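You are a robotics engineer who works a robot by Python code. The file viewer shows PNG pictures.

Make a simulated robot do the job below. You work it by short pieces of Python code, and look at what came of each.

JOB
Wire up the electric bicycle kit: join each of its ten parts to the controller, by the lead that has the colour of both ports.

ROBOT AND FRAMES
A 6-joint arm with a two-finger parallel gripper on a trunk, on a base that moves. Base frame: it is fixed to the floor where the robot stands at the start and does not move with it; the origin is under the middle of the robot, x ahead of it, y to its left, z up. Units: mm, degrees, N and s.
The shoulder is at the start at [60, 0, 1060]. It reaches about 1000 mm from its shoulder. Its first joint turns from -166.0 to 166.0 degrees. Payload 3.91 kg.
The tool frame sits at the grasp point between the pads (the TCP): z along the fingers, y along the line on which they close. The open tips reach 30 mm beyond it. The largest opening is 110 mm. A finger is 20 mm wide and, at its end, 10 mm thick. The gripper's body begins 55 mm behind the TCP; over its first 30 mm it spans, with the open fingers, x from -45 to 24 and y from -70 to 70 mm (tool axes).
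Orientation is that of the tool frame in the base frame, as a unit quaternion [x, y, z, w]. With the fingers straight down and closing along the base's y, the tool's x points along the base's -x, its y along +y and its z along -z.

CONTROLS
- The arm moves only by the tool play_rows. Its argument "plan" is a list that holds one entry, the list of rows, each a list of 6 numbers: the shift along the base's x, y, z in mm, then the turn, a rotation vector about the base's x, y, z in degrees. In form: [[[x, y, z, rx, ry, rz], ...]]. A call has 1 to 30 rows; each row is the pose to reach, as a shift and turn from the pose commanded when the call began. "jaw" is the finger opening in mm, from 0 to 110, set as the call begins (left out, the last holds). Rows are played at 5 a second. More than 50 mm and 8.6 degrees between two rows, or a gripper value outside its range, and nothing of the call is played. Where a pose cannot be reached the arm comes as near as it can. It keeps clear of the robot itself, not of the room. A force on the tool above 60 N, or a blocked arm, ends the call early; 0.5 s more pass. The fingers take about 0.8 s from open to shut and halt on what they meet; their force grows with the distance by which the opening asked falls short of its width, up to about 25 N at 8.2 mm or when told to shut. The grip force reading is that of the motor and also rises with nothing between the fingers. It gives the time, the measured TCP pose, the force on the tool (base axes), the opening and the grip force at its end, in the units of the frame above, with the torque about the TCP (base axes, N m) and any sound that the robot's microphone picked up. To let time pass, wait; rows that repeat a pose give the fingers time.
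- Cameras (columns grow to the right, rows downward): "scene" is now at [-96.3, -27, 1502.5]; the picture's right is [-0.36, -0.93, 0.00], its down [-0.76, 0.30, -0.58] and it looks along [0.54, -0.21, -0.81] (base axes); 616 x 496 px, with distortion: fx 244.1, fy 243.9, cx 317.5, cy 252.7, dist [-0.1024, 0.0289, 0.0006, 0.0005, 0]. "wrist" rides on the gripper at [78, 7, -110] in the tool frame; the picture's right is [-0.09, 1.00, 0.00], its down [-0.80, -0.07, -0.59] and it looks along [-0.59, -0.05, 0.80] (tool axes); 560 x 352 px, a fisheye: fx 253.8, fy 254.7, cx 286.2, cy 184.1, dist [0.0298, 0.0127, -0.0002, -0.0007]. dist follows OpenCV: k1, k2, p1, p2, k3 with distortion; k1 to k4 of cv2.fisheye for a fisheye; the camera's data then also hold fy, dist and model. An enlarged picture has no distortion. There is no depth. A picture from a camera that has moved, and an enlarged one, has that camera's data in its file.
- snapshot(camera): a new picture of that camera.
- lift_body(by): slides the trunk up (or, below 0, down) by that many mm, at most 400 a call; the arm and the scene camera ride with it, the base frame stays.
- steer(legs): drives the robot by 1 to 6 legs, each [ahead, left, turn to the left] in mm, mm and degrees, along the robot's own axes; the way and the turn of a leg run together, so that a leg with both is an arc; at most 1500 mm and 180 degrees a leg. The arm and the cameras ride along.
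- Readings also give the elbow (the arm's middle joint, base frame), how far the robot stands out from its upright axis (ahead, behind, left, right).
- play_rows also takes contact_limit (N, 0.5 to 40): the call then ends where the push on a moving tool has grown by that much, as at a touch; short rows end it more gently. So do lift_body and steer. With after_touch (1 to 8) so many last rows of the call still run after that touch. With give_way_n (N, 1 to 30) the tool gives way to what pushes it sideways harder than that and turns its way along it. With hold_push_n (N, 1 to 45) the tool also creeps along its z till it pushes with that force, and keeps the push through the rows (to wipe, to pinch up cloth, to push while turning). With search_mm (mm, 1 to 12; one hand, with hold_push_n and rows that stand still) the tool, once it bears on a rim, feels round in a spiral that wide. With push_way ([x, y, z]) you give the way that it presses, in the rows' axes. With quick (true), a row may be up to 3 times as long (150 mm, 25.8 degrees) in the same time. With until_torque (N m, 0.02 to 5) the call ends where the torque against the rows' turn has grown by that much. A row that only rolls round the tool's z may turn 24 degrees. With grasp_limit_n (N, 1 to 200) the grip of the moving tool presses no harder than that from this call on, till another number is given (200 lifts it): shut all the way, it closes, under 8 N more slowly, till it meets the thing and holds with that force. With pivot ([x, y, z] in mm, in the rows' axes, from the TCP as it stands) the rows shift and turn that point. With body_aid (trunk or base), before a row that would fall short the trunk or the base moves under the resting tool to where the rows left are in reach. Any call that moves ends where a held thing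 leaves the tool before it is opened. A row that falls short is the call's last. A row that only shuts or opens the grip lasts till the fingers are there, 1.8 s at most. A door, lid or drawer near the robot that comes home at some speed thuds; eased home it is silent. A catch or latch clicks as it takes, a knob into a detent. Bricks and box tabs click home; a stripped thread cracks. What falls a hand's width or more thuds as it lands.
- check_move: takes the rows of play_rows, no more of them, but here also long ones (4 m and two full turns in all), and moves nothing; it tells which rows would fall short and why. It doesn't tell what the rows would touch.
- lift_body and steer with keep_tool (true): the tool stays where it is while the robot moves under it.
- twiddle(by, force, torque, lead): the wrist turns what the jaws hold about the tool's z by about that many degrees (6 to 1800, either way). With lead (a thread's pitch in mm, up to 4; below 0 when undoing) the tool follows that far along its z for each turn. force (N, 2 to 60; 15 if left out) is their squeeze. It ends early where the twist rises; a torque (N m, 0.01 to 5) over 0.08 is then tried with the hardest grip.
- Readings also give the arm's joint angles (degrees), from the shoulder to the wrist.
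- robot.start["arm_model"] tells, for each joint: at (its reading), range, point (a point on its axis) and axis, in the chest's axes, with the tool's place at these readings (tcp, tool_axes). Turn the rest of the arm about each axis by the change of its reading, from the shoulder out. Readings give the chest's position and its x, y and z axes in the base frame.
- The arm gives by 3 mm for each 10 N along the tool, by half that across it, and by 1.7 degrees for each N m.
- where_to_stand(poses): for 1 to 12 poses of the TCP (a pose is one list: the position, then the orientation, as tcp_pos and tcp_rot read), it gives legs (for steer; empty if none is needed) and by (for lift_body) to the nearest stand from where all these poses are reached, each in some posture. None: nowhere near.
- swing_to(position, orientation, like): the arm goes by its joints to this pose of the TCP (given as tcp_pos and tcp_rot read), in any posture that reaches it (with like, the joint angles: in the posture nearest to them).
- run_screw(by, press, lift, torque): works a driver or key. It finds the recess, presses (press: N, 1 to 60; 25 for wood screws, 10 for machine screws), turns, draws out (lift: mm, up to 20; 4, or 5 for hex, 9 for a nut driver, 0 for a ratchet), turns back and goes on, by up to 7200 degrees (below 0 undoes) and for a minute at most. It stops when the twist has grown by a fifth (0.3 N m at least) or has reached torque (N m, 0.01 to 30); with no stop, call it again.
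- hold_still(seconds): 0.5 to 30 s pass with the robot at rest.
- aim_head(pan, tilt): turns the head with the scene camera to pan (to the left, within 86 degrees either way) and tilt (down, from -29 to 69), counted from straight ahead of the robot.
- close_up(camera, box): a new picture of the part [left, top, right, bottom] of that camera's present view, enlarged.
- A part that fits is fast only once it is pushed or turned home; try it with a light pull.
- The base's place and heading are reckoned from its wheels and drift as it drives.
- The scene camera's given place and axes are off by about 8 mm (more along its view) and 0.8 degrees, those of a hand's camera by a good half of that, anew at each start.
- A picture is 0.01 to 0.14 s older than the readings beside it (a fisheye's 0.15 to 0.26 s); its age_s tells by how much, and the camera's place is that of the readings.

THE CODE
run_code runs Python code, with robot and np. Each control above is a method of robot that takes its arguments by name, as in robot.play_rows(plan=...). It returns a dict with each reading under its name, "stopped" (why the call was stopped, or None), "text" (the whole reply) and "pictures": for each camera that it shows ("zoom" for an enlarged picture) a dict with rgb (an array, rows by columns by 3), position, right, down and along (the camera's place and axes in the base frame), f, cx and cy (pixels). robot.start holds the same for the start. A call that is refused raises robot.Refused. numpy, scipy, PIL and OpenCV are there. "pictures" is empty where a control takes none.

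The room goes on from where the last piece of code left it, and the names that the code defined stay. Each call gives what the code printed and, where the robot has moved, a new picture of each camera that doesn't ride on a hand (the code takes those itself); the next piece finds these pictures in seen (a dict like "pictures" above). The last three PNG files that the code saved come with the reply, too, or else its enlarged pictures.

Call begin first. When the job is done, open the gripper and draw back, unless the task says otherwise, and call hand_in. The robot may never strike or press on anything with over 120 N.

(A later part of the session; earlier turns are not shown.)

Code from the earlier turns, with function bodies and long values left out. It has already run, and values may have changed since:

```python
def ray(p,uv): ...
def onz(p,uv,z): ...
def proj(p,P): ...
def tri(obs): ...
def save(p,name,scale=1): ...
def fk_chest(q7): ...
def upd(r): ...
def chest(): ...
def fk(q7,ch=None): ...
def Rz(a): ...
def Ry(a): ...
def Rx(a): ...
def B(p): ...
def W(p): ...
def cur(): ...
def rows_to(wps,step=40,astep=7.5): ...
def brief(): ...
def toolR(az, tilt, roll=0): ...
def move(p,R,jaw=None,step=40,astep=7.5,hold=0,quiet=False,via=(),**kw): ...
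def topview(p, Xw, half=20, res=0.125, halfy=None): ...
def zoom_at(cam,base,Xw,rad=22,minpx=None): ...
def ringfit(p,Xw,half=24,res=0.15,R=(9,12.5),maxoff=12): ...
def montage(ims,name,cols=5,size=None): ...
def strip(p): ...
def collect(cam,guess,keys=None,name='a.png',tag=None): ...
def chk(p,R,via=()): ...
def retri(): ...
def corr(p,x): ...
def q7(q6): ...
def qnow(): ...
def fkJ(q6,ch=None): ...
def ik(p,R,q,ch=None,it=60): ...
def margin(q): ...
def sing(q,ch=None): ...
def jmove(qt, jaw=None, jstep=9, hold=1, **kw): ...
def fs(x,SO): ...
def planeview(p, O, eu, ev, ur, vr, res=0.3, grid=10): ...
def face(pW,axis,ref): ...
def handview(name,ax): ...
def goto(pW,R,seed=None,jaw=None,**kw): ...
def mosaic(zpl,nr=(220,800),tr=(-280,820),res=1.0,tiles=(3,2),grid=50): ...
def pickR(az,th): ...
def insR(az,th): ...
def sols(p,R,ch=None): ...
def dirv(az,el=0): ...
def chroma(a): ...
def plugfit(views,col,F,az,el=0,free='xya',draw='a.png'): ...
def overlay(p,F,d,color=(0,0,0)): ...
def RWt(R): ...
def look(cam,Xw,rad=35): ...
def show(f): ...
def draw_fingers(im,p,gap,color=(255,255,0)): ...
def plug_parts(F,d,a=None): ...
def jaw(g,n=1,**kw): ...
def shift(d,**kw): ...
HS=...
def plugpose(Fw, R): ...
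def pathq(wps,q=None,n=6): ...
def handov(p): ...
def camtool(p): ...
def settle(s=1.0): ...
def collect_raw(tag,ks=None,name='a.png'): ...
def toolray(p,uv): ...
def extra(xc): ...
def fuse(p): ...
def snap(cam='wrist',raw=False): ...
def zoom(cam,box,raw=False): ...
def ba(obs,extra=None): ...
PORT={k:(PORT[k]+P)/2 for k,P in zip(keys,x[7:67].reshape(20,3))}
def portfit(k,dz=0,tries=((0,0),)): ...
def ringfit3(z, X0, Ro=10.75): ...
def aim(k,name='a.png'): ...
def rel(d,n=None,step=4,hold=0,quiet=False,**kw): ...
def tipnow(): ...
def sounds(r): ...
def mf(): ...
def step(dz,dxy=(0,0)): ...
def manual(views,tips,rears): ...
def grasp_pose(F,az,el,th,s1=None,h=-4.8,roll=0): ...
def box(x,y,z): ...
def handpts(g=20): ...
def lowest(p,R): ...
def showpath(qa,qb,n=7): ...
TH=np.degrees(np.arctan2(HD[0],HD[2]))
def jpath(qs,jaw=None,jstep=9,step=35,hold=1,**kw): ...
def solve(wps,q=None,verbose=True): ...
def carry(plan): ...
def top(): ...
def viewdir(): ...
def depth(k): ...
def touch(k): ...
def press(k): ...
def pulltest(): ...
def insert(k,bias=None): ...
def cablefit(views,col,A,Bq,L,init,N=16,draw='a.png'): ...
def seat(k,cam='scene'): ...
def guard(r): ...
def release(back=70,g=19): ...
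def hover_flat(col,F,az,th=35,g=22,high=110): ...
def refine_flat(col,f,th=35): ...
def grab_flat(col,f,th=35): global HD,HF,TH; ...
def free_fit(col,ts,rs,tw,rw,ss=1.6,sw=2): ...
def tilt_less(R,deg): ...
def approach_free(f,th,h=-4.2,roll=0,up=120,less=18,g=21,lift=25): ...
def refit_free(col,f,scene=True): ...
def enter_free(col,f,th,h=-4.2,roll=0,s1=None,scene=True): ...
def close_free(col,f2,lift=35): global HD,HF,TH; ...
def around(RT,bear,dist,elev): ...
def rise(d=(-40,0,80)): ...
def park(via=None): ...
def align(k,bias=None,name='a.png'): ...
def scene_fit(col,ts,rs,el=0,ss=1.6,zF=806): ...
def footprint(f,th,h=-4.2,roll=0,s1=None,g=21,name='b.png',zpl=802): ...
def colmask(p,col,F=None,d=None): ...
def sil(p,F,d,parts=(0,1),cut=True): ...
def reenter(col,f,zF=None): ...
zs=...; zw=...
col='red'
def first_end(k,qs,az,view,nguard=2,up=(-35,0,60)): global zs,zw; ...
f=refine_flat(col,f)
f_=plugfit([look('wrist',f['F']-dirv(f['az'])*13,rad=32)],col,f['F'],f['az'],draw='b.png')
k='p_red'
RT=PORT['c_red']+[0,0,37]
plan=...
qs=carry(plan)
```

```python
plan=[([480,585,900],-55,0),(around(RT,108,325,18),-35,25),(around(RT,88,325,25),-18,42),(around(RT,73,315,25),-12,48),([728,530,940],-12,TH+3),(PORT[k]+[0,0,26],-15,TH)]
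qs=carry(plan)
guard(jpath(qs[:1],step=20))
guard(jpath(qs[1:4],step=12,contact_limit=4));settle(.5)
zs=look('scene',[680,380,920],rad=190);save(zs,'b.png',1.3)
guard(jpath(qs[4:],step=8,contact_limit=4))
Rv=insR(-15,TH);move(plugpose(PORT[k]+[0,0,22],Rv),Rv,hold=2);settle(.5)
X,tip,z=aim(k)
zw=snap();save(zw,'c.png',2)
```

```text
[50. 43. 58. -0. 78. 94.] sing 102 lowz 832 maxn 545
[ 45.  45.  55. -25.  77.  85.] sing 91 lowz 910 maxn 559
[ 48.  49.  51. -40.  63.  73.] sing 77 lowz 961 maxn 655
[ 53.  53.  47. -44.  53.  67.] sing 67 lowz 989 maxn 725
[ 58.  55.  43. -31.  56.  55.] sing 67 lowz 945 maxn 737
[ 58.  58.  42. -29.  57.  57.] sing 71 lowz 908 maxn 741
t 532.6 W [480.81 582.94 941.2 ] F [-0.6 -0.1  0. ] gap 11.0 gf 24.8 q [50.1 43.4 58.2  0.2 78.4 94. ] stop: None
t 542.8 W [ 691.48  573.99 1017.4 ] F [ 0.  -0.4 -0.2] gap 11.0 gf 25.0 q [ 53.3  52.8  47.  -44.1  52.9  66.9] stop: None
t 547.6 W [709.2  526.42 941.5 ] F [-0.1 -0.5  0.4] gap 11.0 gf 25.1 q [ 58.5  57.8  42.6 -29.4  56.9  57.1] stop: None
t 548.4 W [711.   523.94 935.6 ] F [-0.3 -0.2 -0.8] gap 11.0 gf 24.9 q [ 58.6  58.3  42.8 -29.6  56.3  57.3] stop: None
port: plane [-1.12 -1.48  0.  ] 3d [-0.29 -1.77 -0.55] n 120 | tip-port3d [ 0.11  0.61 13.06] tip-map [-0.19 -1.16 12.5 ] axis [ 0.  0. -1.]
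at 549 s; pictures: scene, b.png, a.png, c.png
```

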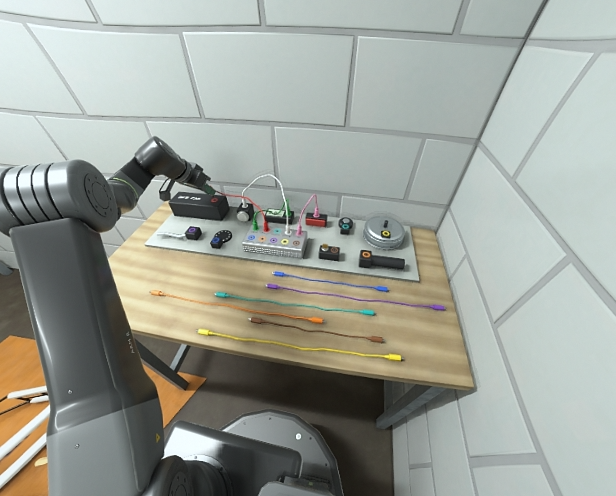

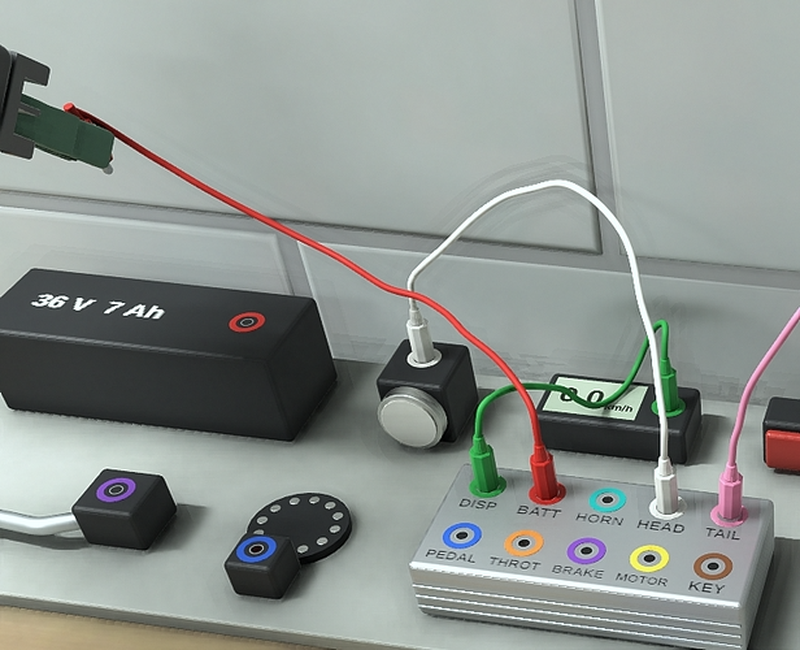

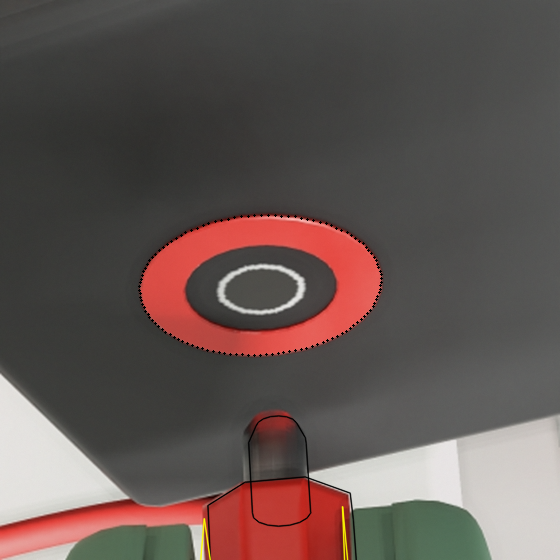

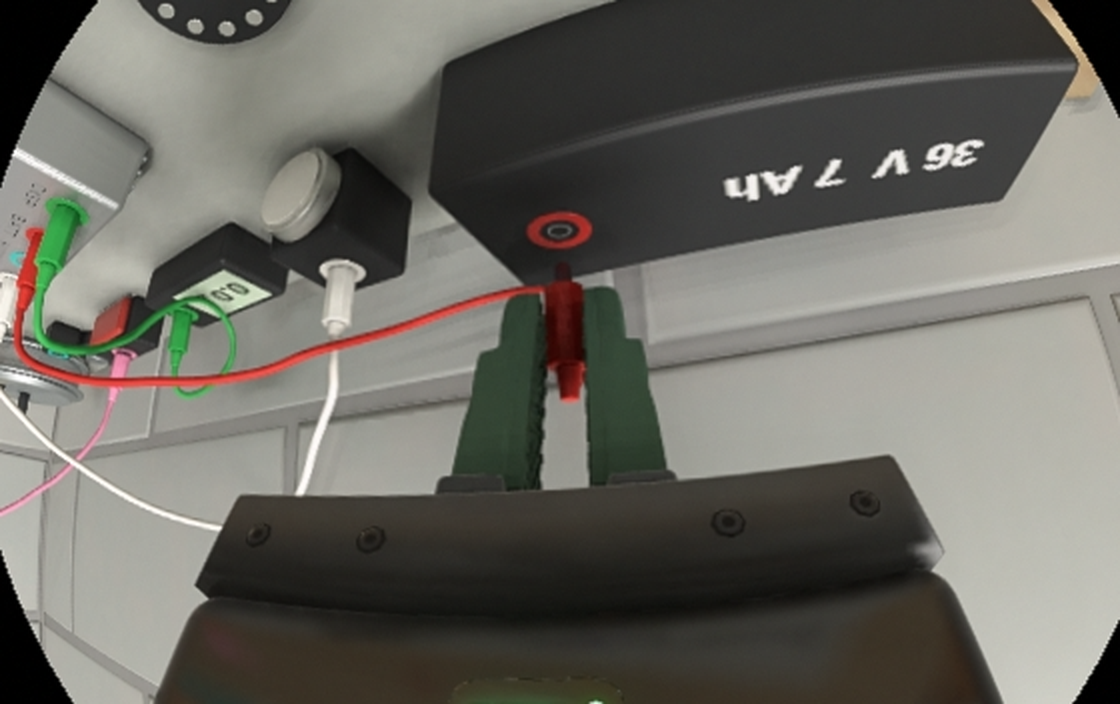

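```python
zs=look('scene',PORT[k]+[0,-20,25],rad=70);save(zs,'b.png',1.5)
```

```text
at 549 s; pictures: b.png
```

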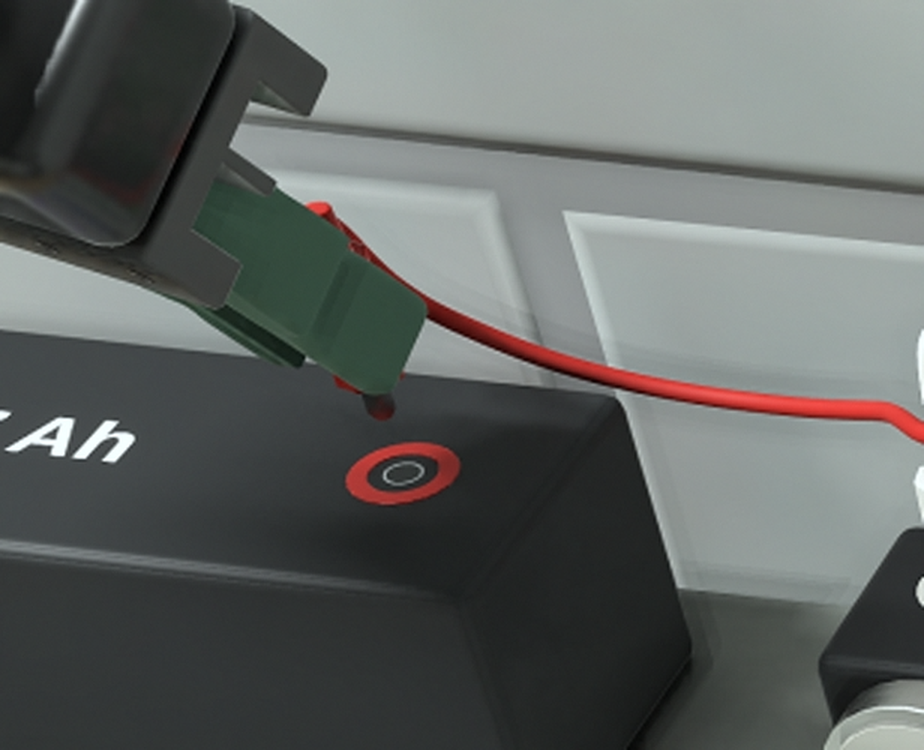

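```python
def second_end(k,up,view,back=70):
    global zw,zs
    ok=insert(k)
    if ok:
        release(back);rise(up);settle(.5)
        zw=snap();save(zw,'b.png',2)
        park()
        zs=look('scene',view,rad=200);save(zs,'c.png',1.6)
    return ok
ok=second_end(k,(-50,10,40),[660,350,890])
```

```text
port: plane [-1.12 -1.48  0.  ] 3d [-0.32 -1.76 -0.54] n 120 | tip-port3d [ 0.03  0.21 13.04] tip-map [-0.29 -1.54 12.5 ] axis [ 0.  0. -1.]
port: plane [ 0.15 -0.82  0.  ] 3d [ 0.88 -1.06 -0.44] n 109 | tip-port3d [-0.95 -0.05  3.77] tip-map [-0.07 -1.11  3.33] axis [ 0.  0. -1.]
touch: tip [-0.53 -0.79 -3.81] F [ 0.42 -1.66 -0.23] stopped []
  dz -4 tip [ 0.27 -0.56 -3.65] F [ 0.1  -1.33  5.58] []
  dz -1.6 tip [ 0.36 -0.45 -4.39] F [-0.04 -1.64  8.03] []
  dz -1.6 tip [-0.48 -0.3  -4.44] F [-0.01 -1.45  8.72] []
  dz -1.6 tip [-0.41 -0.34 -4.85] F [-0.59 -1.6  11.16] []
  dz -1.6 tip [-0.51 -0.56 -8.27] F [-0.17 -2.18  8.86] ['heard: snap']
  dz -1.6 tip [ -0.3    0.27 -10.27] F [-0.16 -1.97  9.02] []
  dz -1.6 tip [ -0.24   0.47 -10.22] F [-0.48 -1.89 11.92] []
  dz 5.4 tip [ -0.26   0.43 -10.28] F [ 0.22 -1.43  3.64] []
  dz 2 tip [ -0.33   0.21 -10.22] F [ 0.49 -1.45  0.17] []
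  dz 1.0 tip [ -0.3    0.29 -10.27] F [-0.92 -2.05 -2.76] []
  dz -1.0 tip [ -0.3    0.29 -10.27] F [-0.98 -1.91 -3.21] []
holds
final tip [ -0.49  -0.13 -10.12]
t 567.2 W [709.72 525.94 912.2 ] F [ 0.1 -1.3  0.2] gap 19.5 gf 0.0 q [ 58.6  59.3  44.5 -30.6  54.1  59.2] stop: None
t 570.4 W [672.77 535.94 970.1 ] F [-0.6 -0.1  0.2] gap 19.5 gf 0.0 q [ 56.1  52.2  48.9 -30.5  57.7  60. ] stop: None
t 573.4 W [ 620.91  546.61 1009.1 ] F [-0.3  0.2 -0.8] gap 19.5 gf 0.1 q [ 52.8  45.2  55.3 -31.4  59.9  62.9] stop: None
t 576.7 W [ 329.84  559.62 1079.2 ] F [ 0.3  1.1 -0.1] gap 19.5 gf 0.1 q [40.3 21.  70.1 -0.3 89.2 49.2] stop: None
at 577 s; pictures: scene, a.png, b.png, c.png
```

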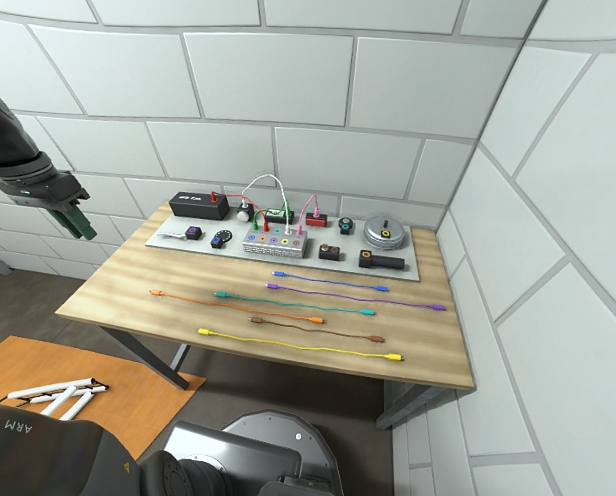

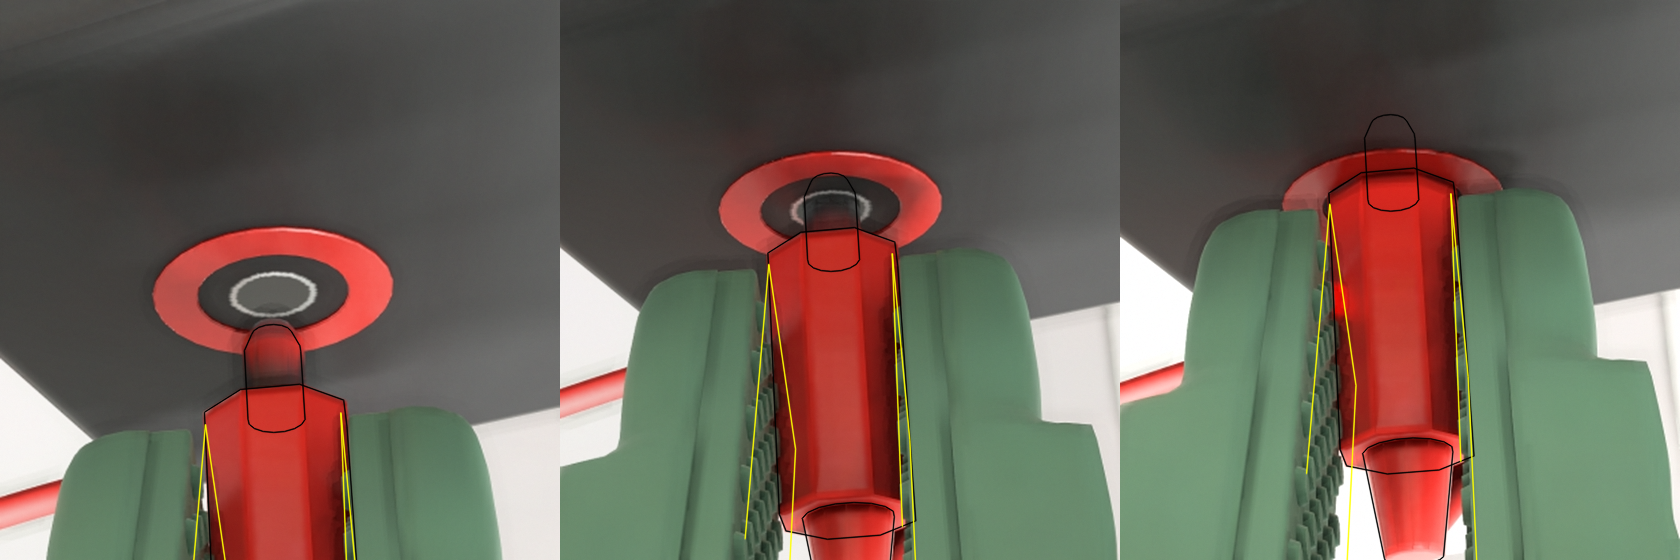

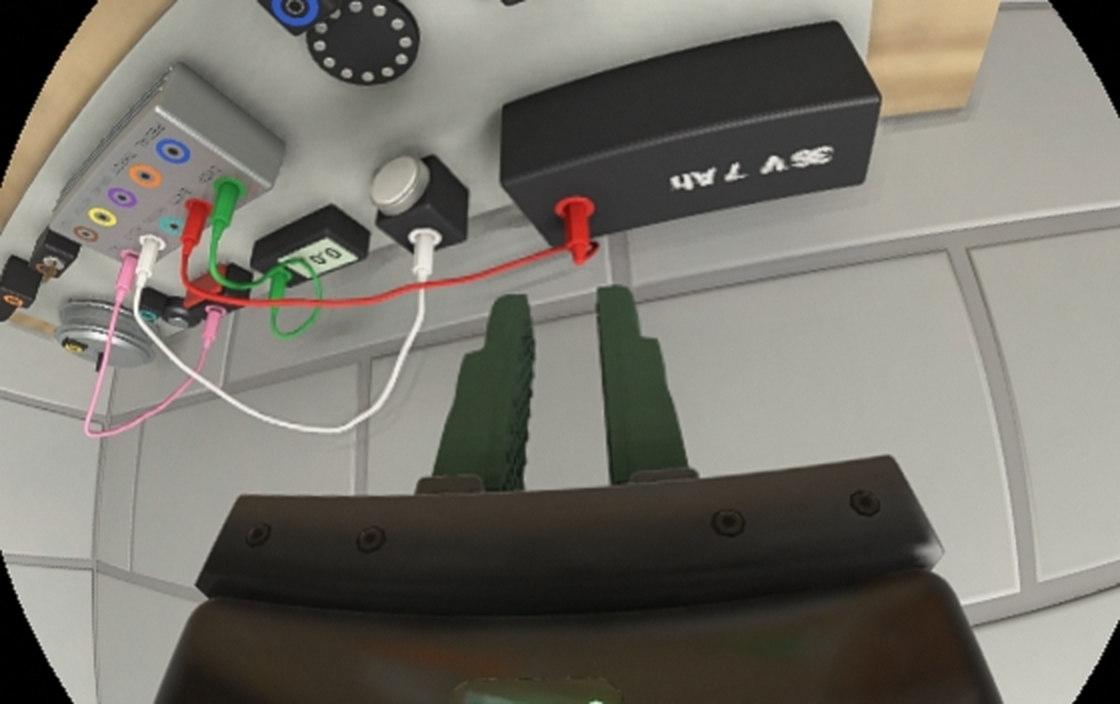

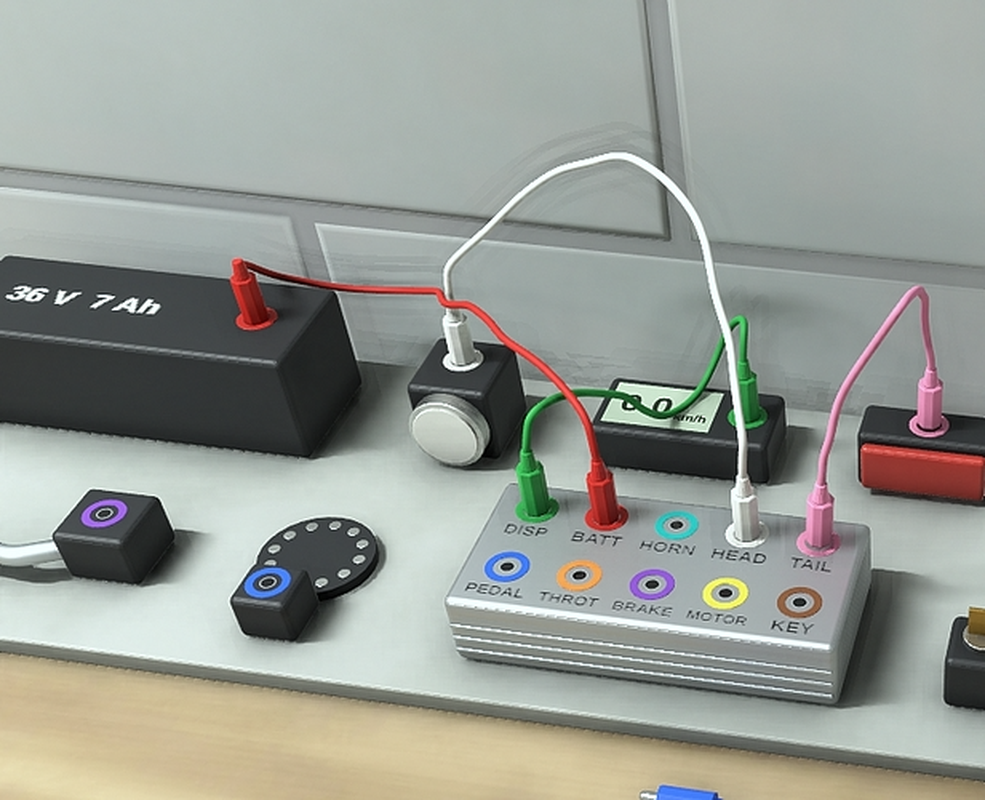

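```python
col='teal'
f,ph,R,qg=hover_flat(col,[398,364,806],90)
print(qg);showpath(qnow(),qg,5)
jpath([qg],jaw=22);move(ph,R,hold=1)
f=refine_flat(col,f)
grab_flat(col,f)
k='c_teal'
qs=carry([([400,350,875],-90,-20),([400,350,878],-85,20),([440,345,880],-60,30),([520,320,885],-30,28),([580,275,890],-12,32),(PORT[k]+[0,0,28],-8,TH)])
jpath(qs[:3],step=20);settle(.5)
zs=look('scene',[430,170,850],rad=220);save(zs,'c.png',1.4)
```

```text
{'F': array([396.96, 367.48, 806.  ]), 'az': 93.18, 'el': 0.0, 'score': 0.93}
[97.69 28.03 86.19 53.69 85.03 63.64]
[40. 21. 70. -0. 89. 49.] tcp [ 331.  558. 1079.] low [ 341.  579. 1049.] maxn 376 wrist [ 331.  559. 1214.] sing 118
[55. 23. 74. 13. 88. 53.] tcp [ 357.  494. 1030.] low [353. 475. 998.] maxn 426 wrist [ 384.  475. 1161.] sing 126
[69. 25. 78. 27. 87. 56.] tcp [373. 433. 996.] low [358. 423. 963.] maxn 456 wrist [ 413.  383. 1115.] sing 133
[83. 26. 82. 40. 86. 60.] tcp [386. 375. 975.] low [364. 378. 944.] maxn 470 wrist [ 419.  292. 1075.] sing 139
[98. 28. 86. 54. 85. 64.] tcp [400. 315. 965.] low [420. 335. 939.] maxn 461 wrist [ 406.  204. 1042.] sing 138
t 581.3 W [397.8  316.71 964.9 ] F [0.2 0.1 0.2] gap 22.2 gf 0.0 q [97.7 28.  86.5 53.9 85.  63.5] stop: None
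t 582.5 W [398.59 313.83 854.3 ] F [-0.2  0.6  0. ] gap 22.2 gf 0.0 q [98.1 39.8 90.3 55.6 76.2 50.3] stop: None
{'F': array([396.41, 367.34, 806.  ]), 'az': 92.99, 'el': 0.0, 'score': 0.58}
{'F': array([396.16, 367.03, 806.  ]), 'az': 93.08, 'el': 0.0, 'score': 0.8}
corr [ -1.04  -0.72 -14.92]
corner z 799.5624367531126 True
{'F': array([395.64, 368.03, 805.56]), 'az': 92.93, 'el': 0.0, 'score': 0.68}
in hand [ 3.89 -0.12 39.42] [ 0.57 -0.    0.82]
t 590.0 W [397.38 332.5  825.  ] F [ 1.4 -1.3  2. ] gap 11.4 gf 24.9 q [96.2 43.  91.5 58.1 72.5 47.5] stop: None
t 591.4 W [399.05 327.92 861.4 ] F [-0.3  0.5 -0.1] gap 11.3 gf 25.2 q [96.4 38.7 90.9 56.7 75.2 51.7] stop: None
slip [ 0.45 -0.51]
finger end above the face 4.681913334817055 TH 34.913261231505004
[80. 24. 92. 22. 62. 89.] sing 107 lowz 834 maxn 460
[ 58.  28.  94. -19.  68. 125.] sing 107 lowz 870 maxn 456
[ 57.  29.  98. -35.  60. 113.] sing 93 lowz 884 maxn 477
[ 67.  30.  94. -33.  43.  75.] sing 67 lowz 884 maxn 537
[ 76.  32.  90. -26.  31.  44.] sing 49 lowz 890 maxn 591
[ 80.  38.  83. -22.  27.  34.] sing 44 lowz 885 maxn 645
t 596.1 W [430.57 359.68 917.2 ] F [-1.  -0.6  0.3] gap 11.3 gf 24.8 q [ 56.7  29.3  97.4 -35.2  60.1 112.4] stop: None
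at 597 s; pictures: scene, a.png, c.png
```

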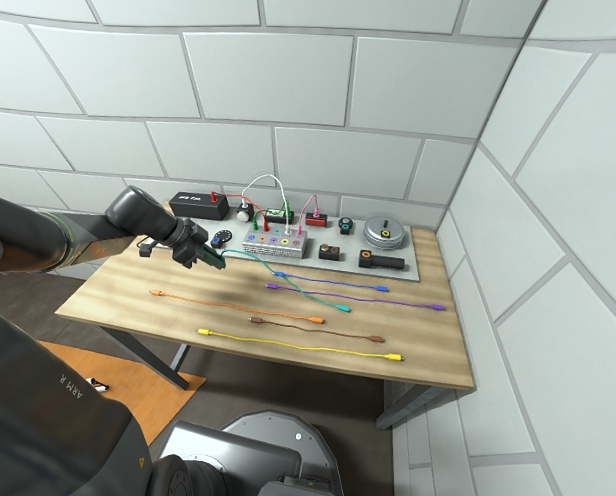

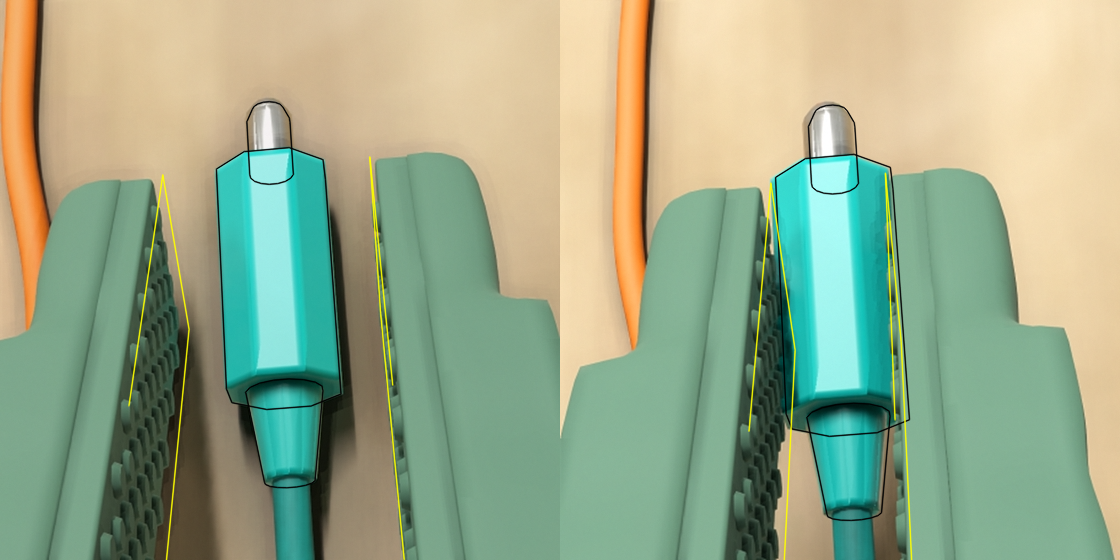

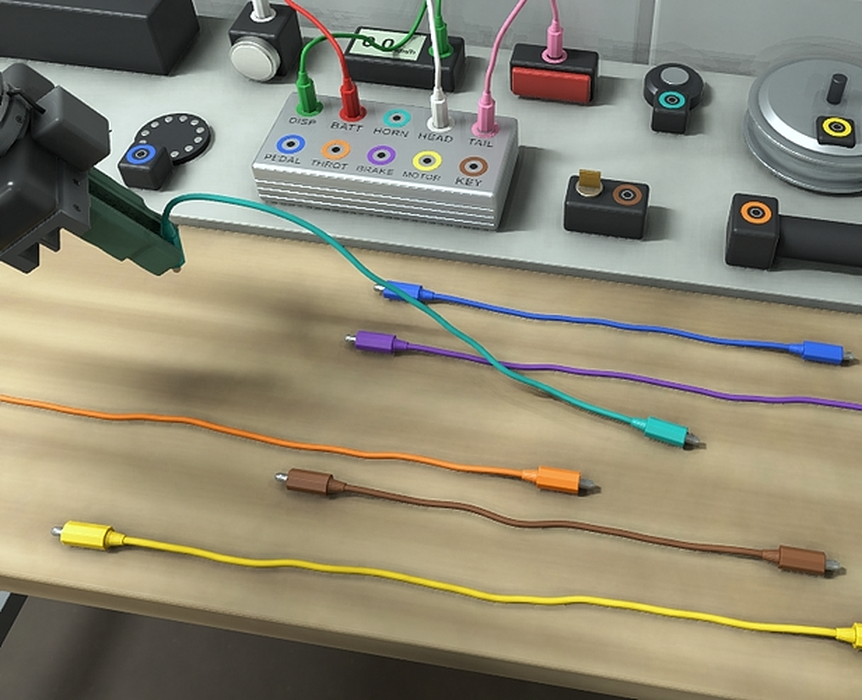

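```python
for c_ in ('teal','blue','purple'): HS[c_]=HS[c_][:2]+(.17,)+HS[c_][3:]
HS['teal']=(165,197,.17,1,.15)
ok=first_end(k,qs[3:],-8,[510,140,850])
```

```text
t 598.1 W [506.57 327.34 921.8 ] F [0.2 1.3 0.5] gap 11.3 gf 24.5 q [ 67.   30.1  94.4 -34.   42.3  75.2] stop: None
t 604.5 W [615.76 261.87 916.5 ] F [ 0.2  0.4 -0.3] gap 11.3 gf 25.1 q [ 79.7  38.   82.9 -22.5  27.1  34.6] stop: None
t 605.2 W [617.35 261.   909.5 ] F [ 0.7 -0.2 -0.4] gap 11.3 gf 24.9 q [ 80.   38.6  82.9 -21.8  26.4  34.1] stop: None
port: plane [ 0.12 -0.96  0.  ] 3d [ 1.04 -1.18 -0.63] n 118 | tip-port3d [-0.52  0.78 13.33] tip-map [ 0.52 -0.4  12.7 ] axis [-0.    0.01 -1.  ]
port: plane [ 0.23 -1.65  0.  ] 3d [ 0.58 -1.7  -0.19] n 112 | tip-port3d [-0.93 -0.64  3.6 ] tip-map [-0.35 -2.33  3.4 ] axis [-0.    0.01 -1.  ]
touch: tip [-0.47 -0.8  -3.95] F [ 0.24 -2.05 -2.04] stopped []
  dz -4 tip [-0.87 -1.02 -4.03] F [-0.47 -2.21  5.82] []
  dz -1.6 tip [-0.65 -0.15 -4.61] F [-0.88 -2.39  7.93] []
  dz -1.6 tip [ 0.09 -0.52 -5.06] F [-1.55 -2.56  9.71] []
  dz -1.6 tip [-0.19 -0.25 -6.08] F [-1.92 -2.56 11.2 ] []
  dz -1.6 tip [ 0.42 -0.43 -8.48] F [-1.52 -2.06  8.59] ['heard: snap']
  dz -1.6 tip [-0.39 -1.57 -8.88] F [-1.3  -1.93 10.4 ] []
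  dz -1.6 tip [-0.47 -1.52 -8.88] F [-1.94 -2.22 12.28] []
  dz 5.5 tip [-0.45 -1.65 -8.9 ] F [-0.38 -2.09  2.19] []
  dz 1.0 tip [-0.48 -1.54 -8.92] F [ 0.97 -2.03  1.02] []
  dz 1.0 tip [-0.42 -1.56 -8.96] F [ 0.83 -1.39 -0.84] []
  dz 1.0 tip [-0.47 -1.58 -8.91] F [ 0.83 -1.63 -3.71] []
  dz -1.0 tip [-0.47 -1.46 -8.88] F [ 0.24 -1.75 -1.77] []
holds
final tip [-1.2  -1.57 -9.44]
t 624.9 W [616.39 261.19 888.  ] F [ 0.3  0.3 -0.3] gap 19.5 gf 0.0 q [ 79.9  40.4  84.5 -25.3  23.6  37.7] stop: None
t 628.1 W [577.96 266.98 944.3 ] F [0.1 0.8 1. ] gap 19.5 gf 0.0 q [ 78.4  31.7  87.9 -22.5  29.1  35.5] stop: None
t 631.3 W [ 542.07  266.47 1003.3 ] F [ 0.  -0.2 -0.6] gap 19.5 gf 0.1 q [ 77.4  23.6  88.5 -19.2  36.5  32.2] stop: None
at 632 s; pictures: scene, a.png, b.png, c.png
```

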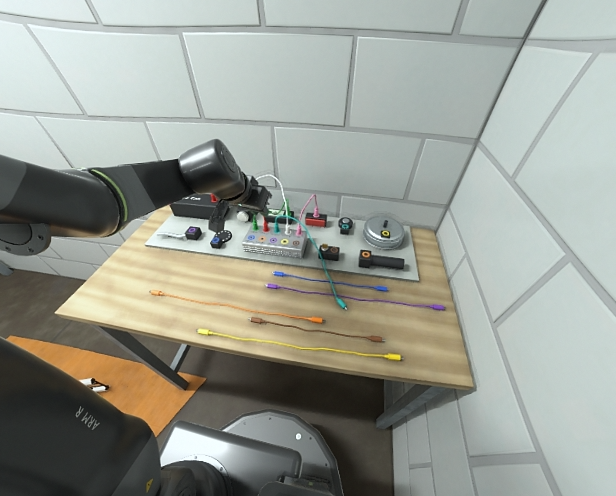

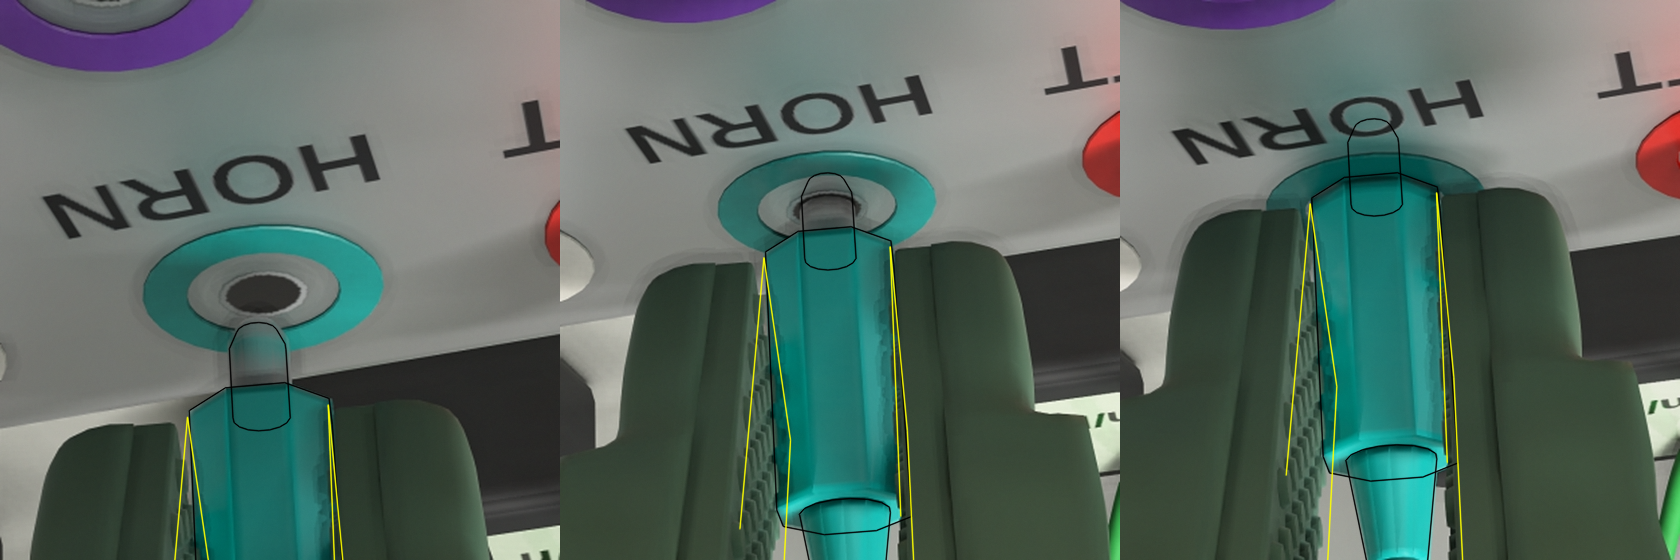

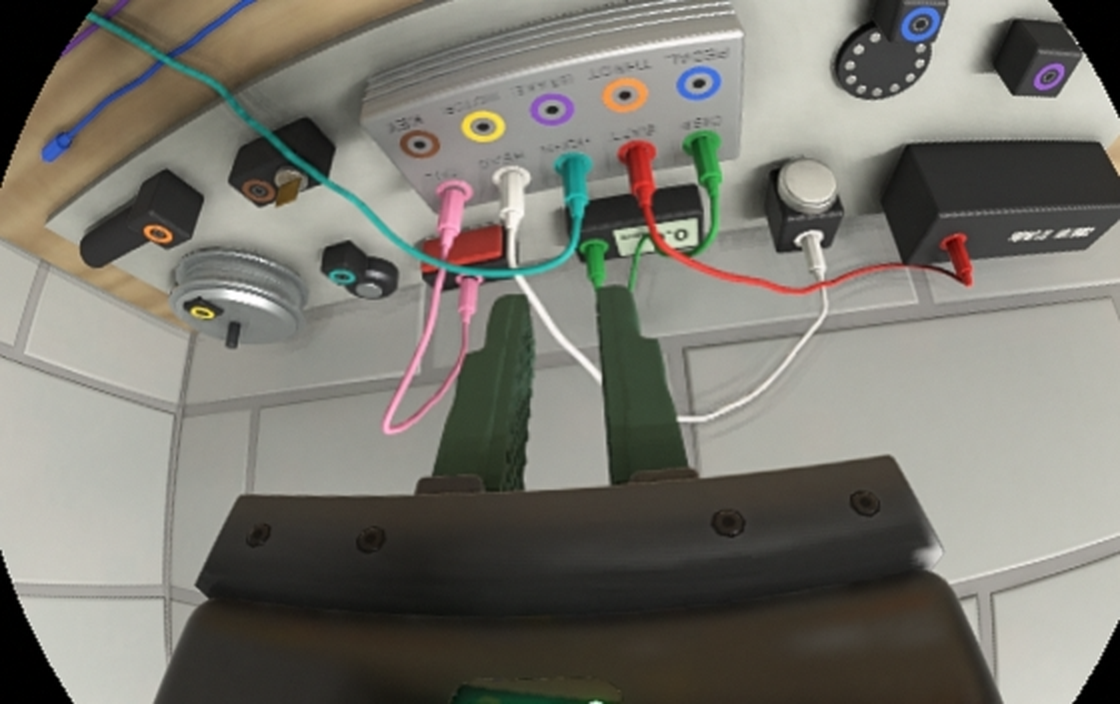

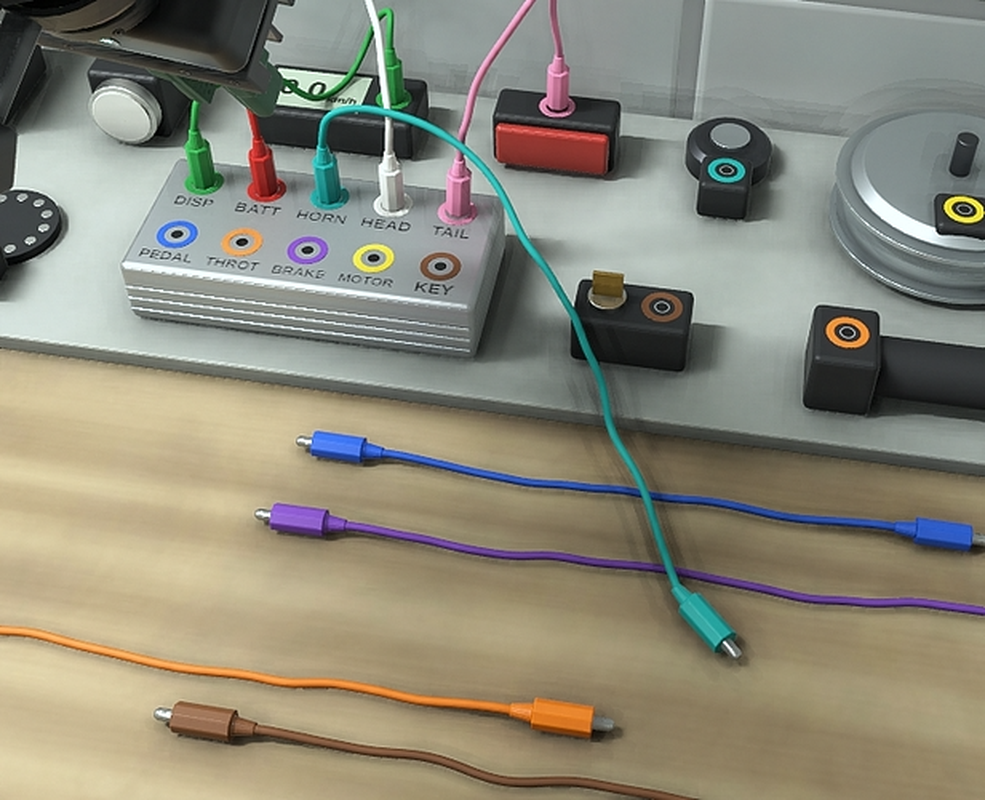

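```python
f=scene_fit(col,(740,656),(677,589))
approach_free(f,36,h=-5.2,less=15,g=21,up=130)
f=refit_free(col,f)
footprint(f,36,h=-5.2)
```

```text
[423.89  14.92 806.  ] -133.28679411743988 44.08455057468766
{'F': array([422.9 ,  15.01, 806.  ]), 'az': -134.66, 'el': 0.0, 'score': 0.9}
[ 77.  22.  86. -18.  40.  30.] sing 58 lowz 974 maxn 572
[ 93.  42.  67. -29.  97. -46.] sing 64 lowz 939 maxn 570
[ 92.  53.  71. -35.  94. -38.] sing 116 lowz 850 maxn 573
[ 91.  57.  71. -37.  94. -35.] sing 117 lowz 821 maxn 575
t 635.4 W [465.37  59.3  976.9 ] F [ 0.4  0.1 -0.7] gap 21.3 gf 0.1 q [ 93.6  42.2  66.7 -28.5  97.5 -46.3] stop: None
t 641.0 W [465.18  60.77 846.7 ] F [0.7 0.4 0.3] gap 21.3 gf 0.0 q [ 91.2  56.7  71.1 -36.4  94.1 -35.4] stop: None
{'F': array([422.54,  14.25, 805.59]), 'az': -134.08, 'el': -1.69, 'score': 0.9}
[[426.55  33.48 800.88]
 [418.65  41.13 800.88]]
[[441.64  18.87 800.88]
 [449.54  11.22 800.88]]
at 642 s; pictures: scene, a.png, b.png
```

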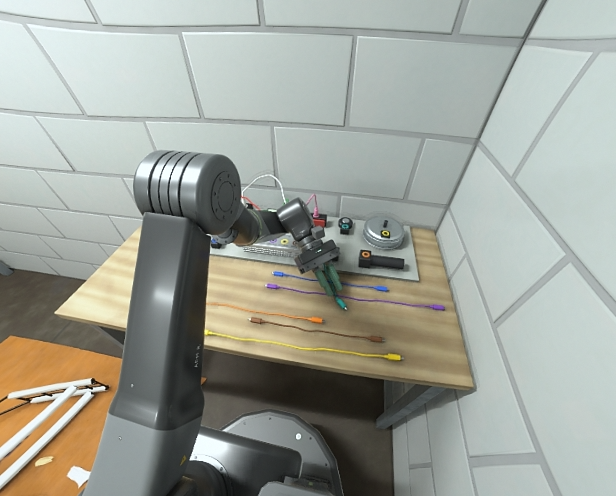

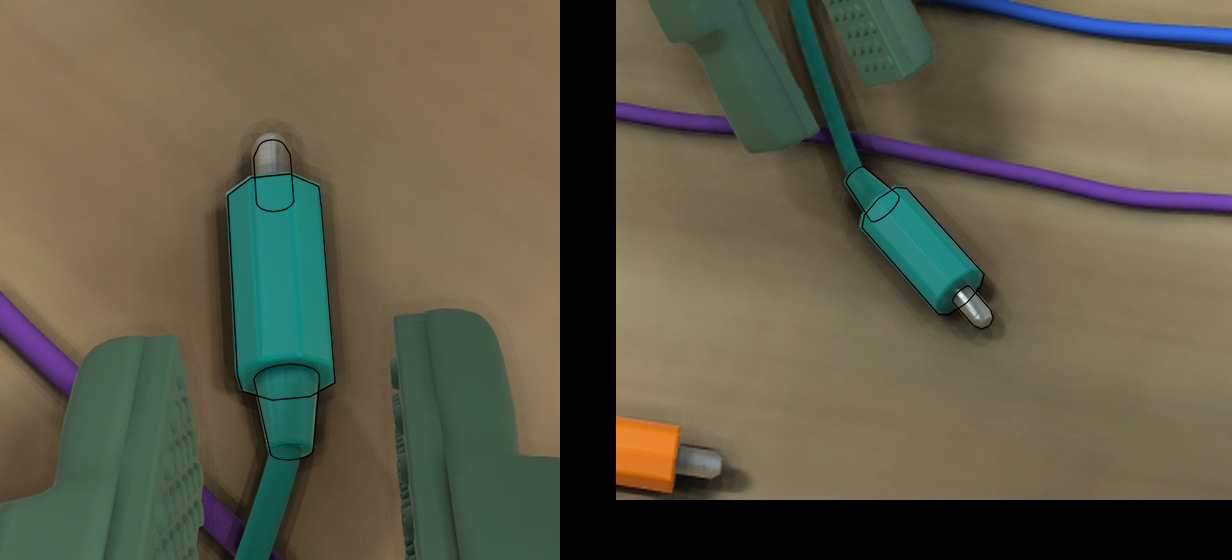

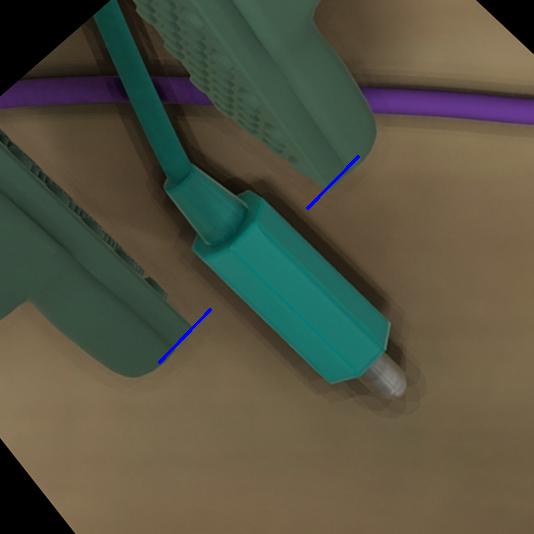

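```python
f['F'][2]=806;f['el']=0
grab_flat(col,f,36)
k='p_teal';RT=PORT['c_teal']+[0,0,37]
plan=[([445,30,895],45,0),(around(RT,245,320,14),40,22),(around(RT,268,322,15),35,32),([690,-35,935],30,TH),([719,15,950],25,TH),([719,42,900],25,TH),(PORT[k]+[0,0,26],25,TH)]
qs=carry(plan)
guard(jpath(qs[:1],step=20))
guard(jpath(qs[1:4],step=12,contact_limit=4));settle(.5)
zw=snap();save(zw,'b.png',2)
guard(jpath(qs[4:],step=8,contact_limit=4))
Rv=insR(25,TH);move(plugpose(PORT[k]+[0,0,22],Rv),Rv,hold=2);settle(.5)
zw=snap();save(zw,'c.png',2)
```

```text
{'F': array([423.17,  13.29, 806.  ]), 'az': -134.21, 'el': 0.0, 'score': 0.64}
corr [ -0.01  -0.8  -14.76]
corner z 799.7928058383212 True
{'F': array([422.42,  12.79, 805.79]), 'az': -134.27, 'el': 0.0, 'score': 0.41}
in hand [ 4.74  0.28 40.21] [0.58 0.   0.81]
t 648.1 W [447.31  37.52 824.8 ] F [ 0.4 -0.7  2. ] gap 11.3 gf 24.7 q [ 93.4  57.3  75.1 -38.5  89.7 -34.3] stop: None
t 649.5 W [450.5   41.02 859.6 ] F [ 0.4 -1.2  0.4] gap 11.3 gf 25.1 q [ 93.1  54.5  74.  -38.3  93.  -36.6] stop: None
slip [-0.79 -0.59]
finger end above the face 4.415756061792357 TH 35.7653931419293
[107.  33.  77.  -0.  70. -63.] sing 111 lowz 833 maxn 560
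[119.  37.  62.  22.  73. -75.] sing 110 lowz 905 maxn 533
[119.  50.  40.  30.  76. -69.] sing 91 lowz 937 maxn 643
[116.  55.  32.  31.  73. -61.] sing 82 lowz 939 maxn 706
[110.  54.  34.  27.  68. -51.] sing 82 lowz 939 maxn 733
[108.  54.  41.  28.  60. -52.] sing 83 lowz 904 maxn 734
[108.  55.  44.  29.  56. -55.] sing 91 lowz 869 maxn 733
t 652.3 W [446.01  31.47 935.8 ] F [ 0.1 -0.5 -0.5] gap 11.3 gf 25.1 q [107.   32.9  76.7   0.1  69.8 -62.6] stop: None
t 663.7 W [669.49 -46.52 970.5 ] F [-0.3  0.   0.4] gap 11.3 gf 24.5 q [115.7  55.3  32.3  30.5  73.4 -60.7] stop: None
t 670.7 W [700.22  36.59 900.7 ] F [-0.8  0.  -0.7] gap 11.3 gf 26.1 q [107.8  55.3  44.   29.   56.3 -54.3] stop: None
t 671.4 W [700.01  34.54 894.2 ] F [ 0.3  0.7 -0.8] gap 11.3 gf 24.8 q [107.8  55.8  44.2  29.1  55.7 -54.7] stop: None
at 672 s; pictures: scene, a.png, b.png, c.png
```

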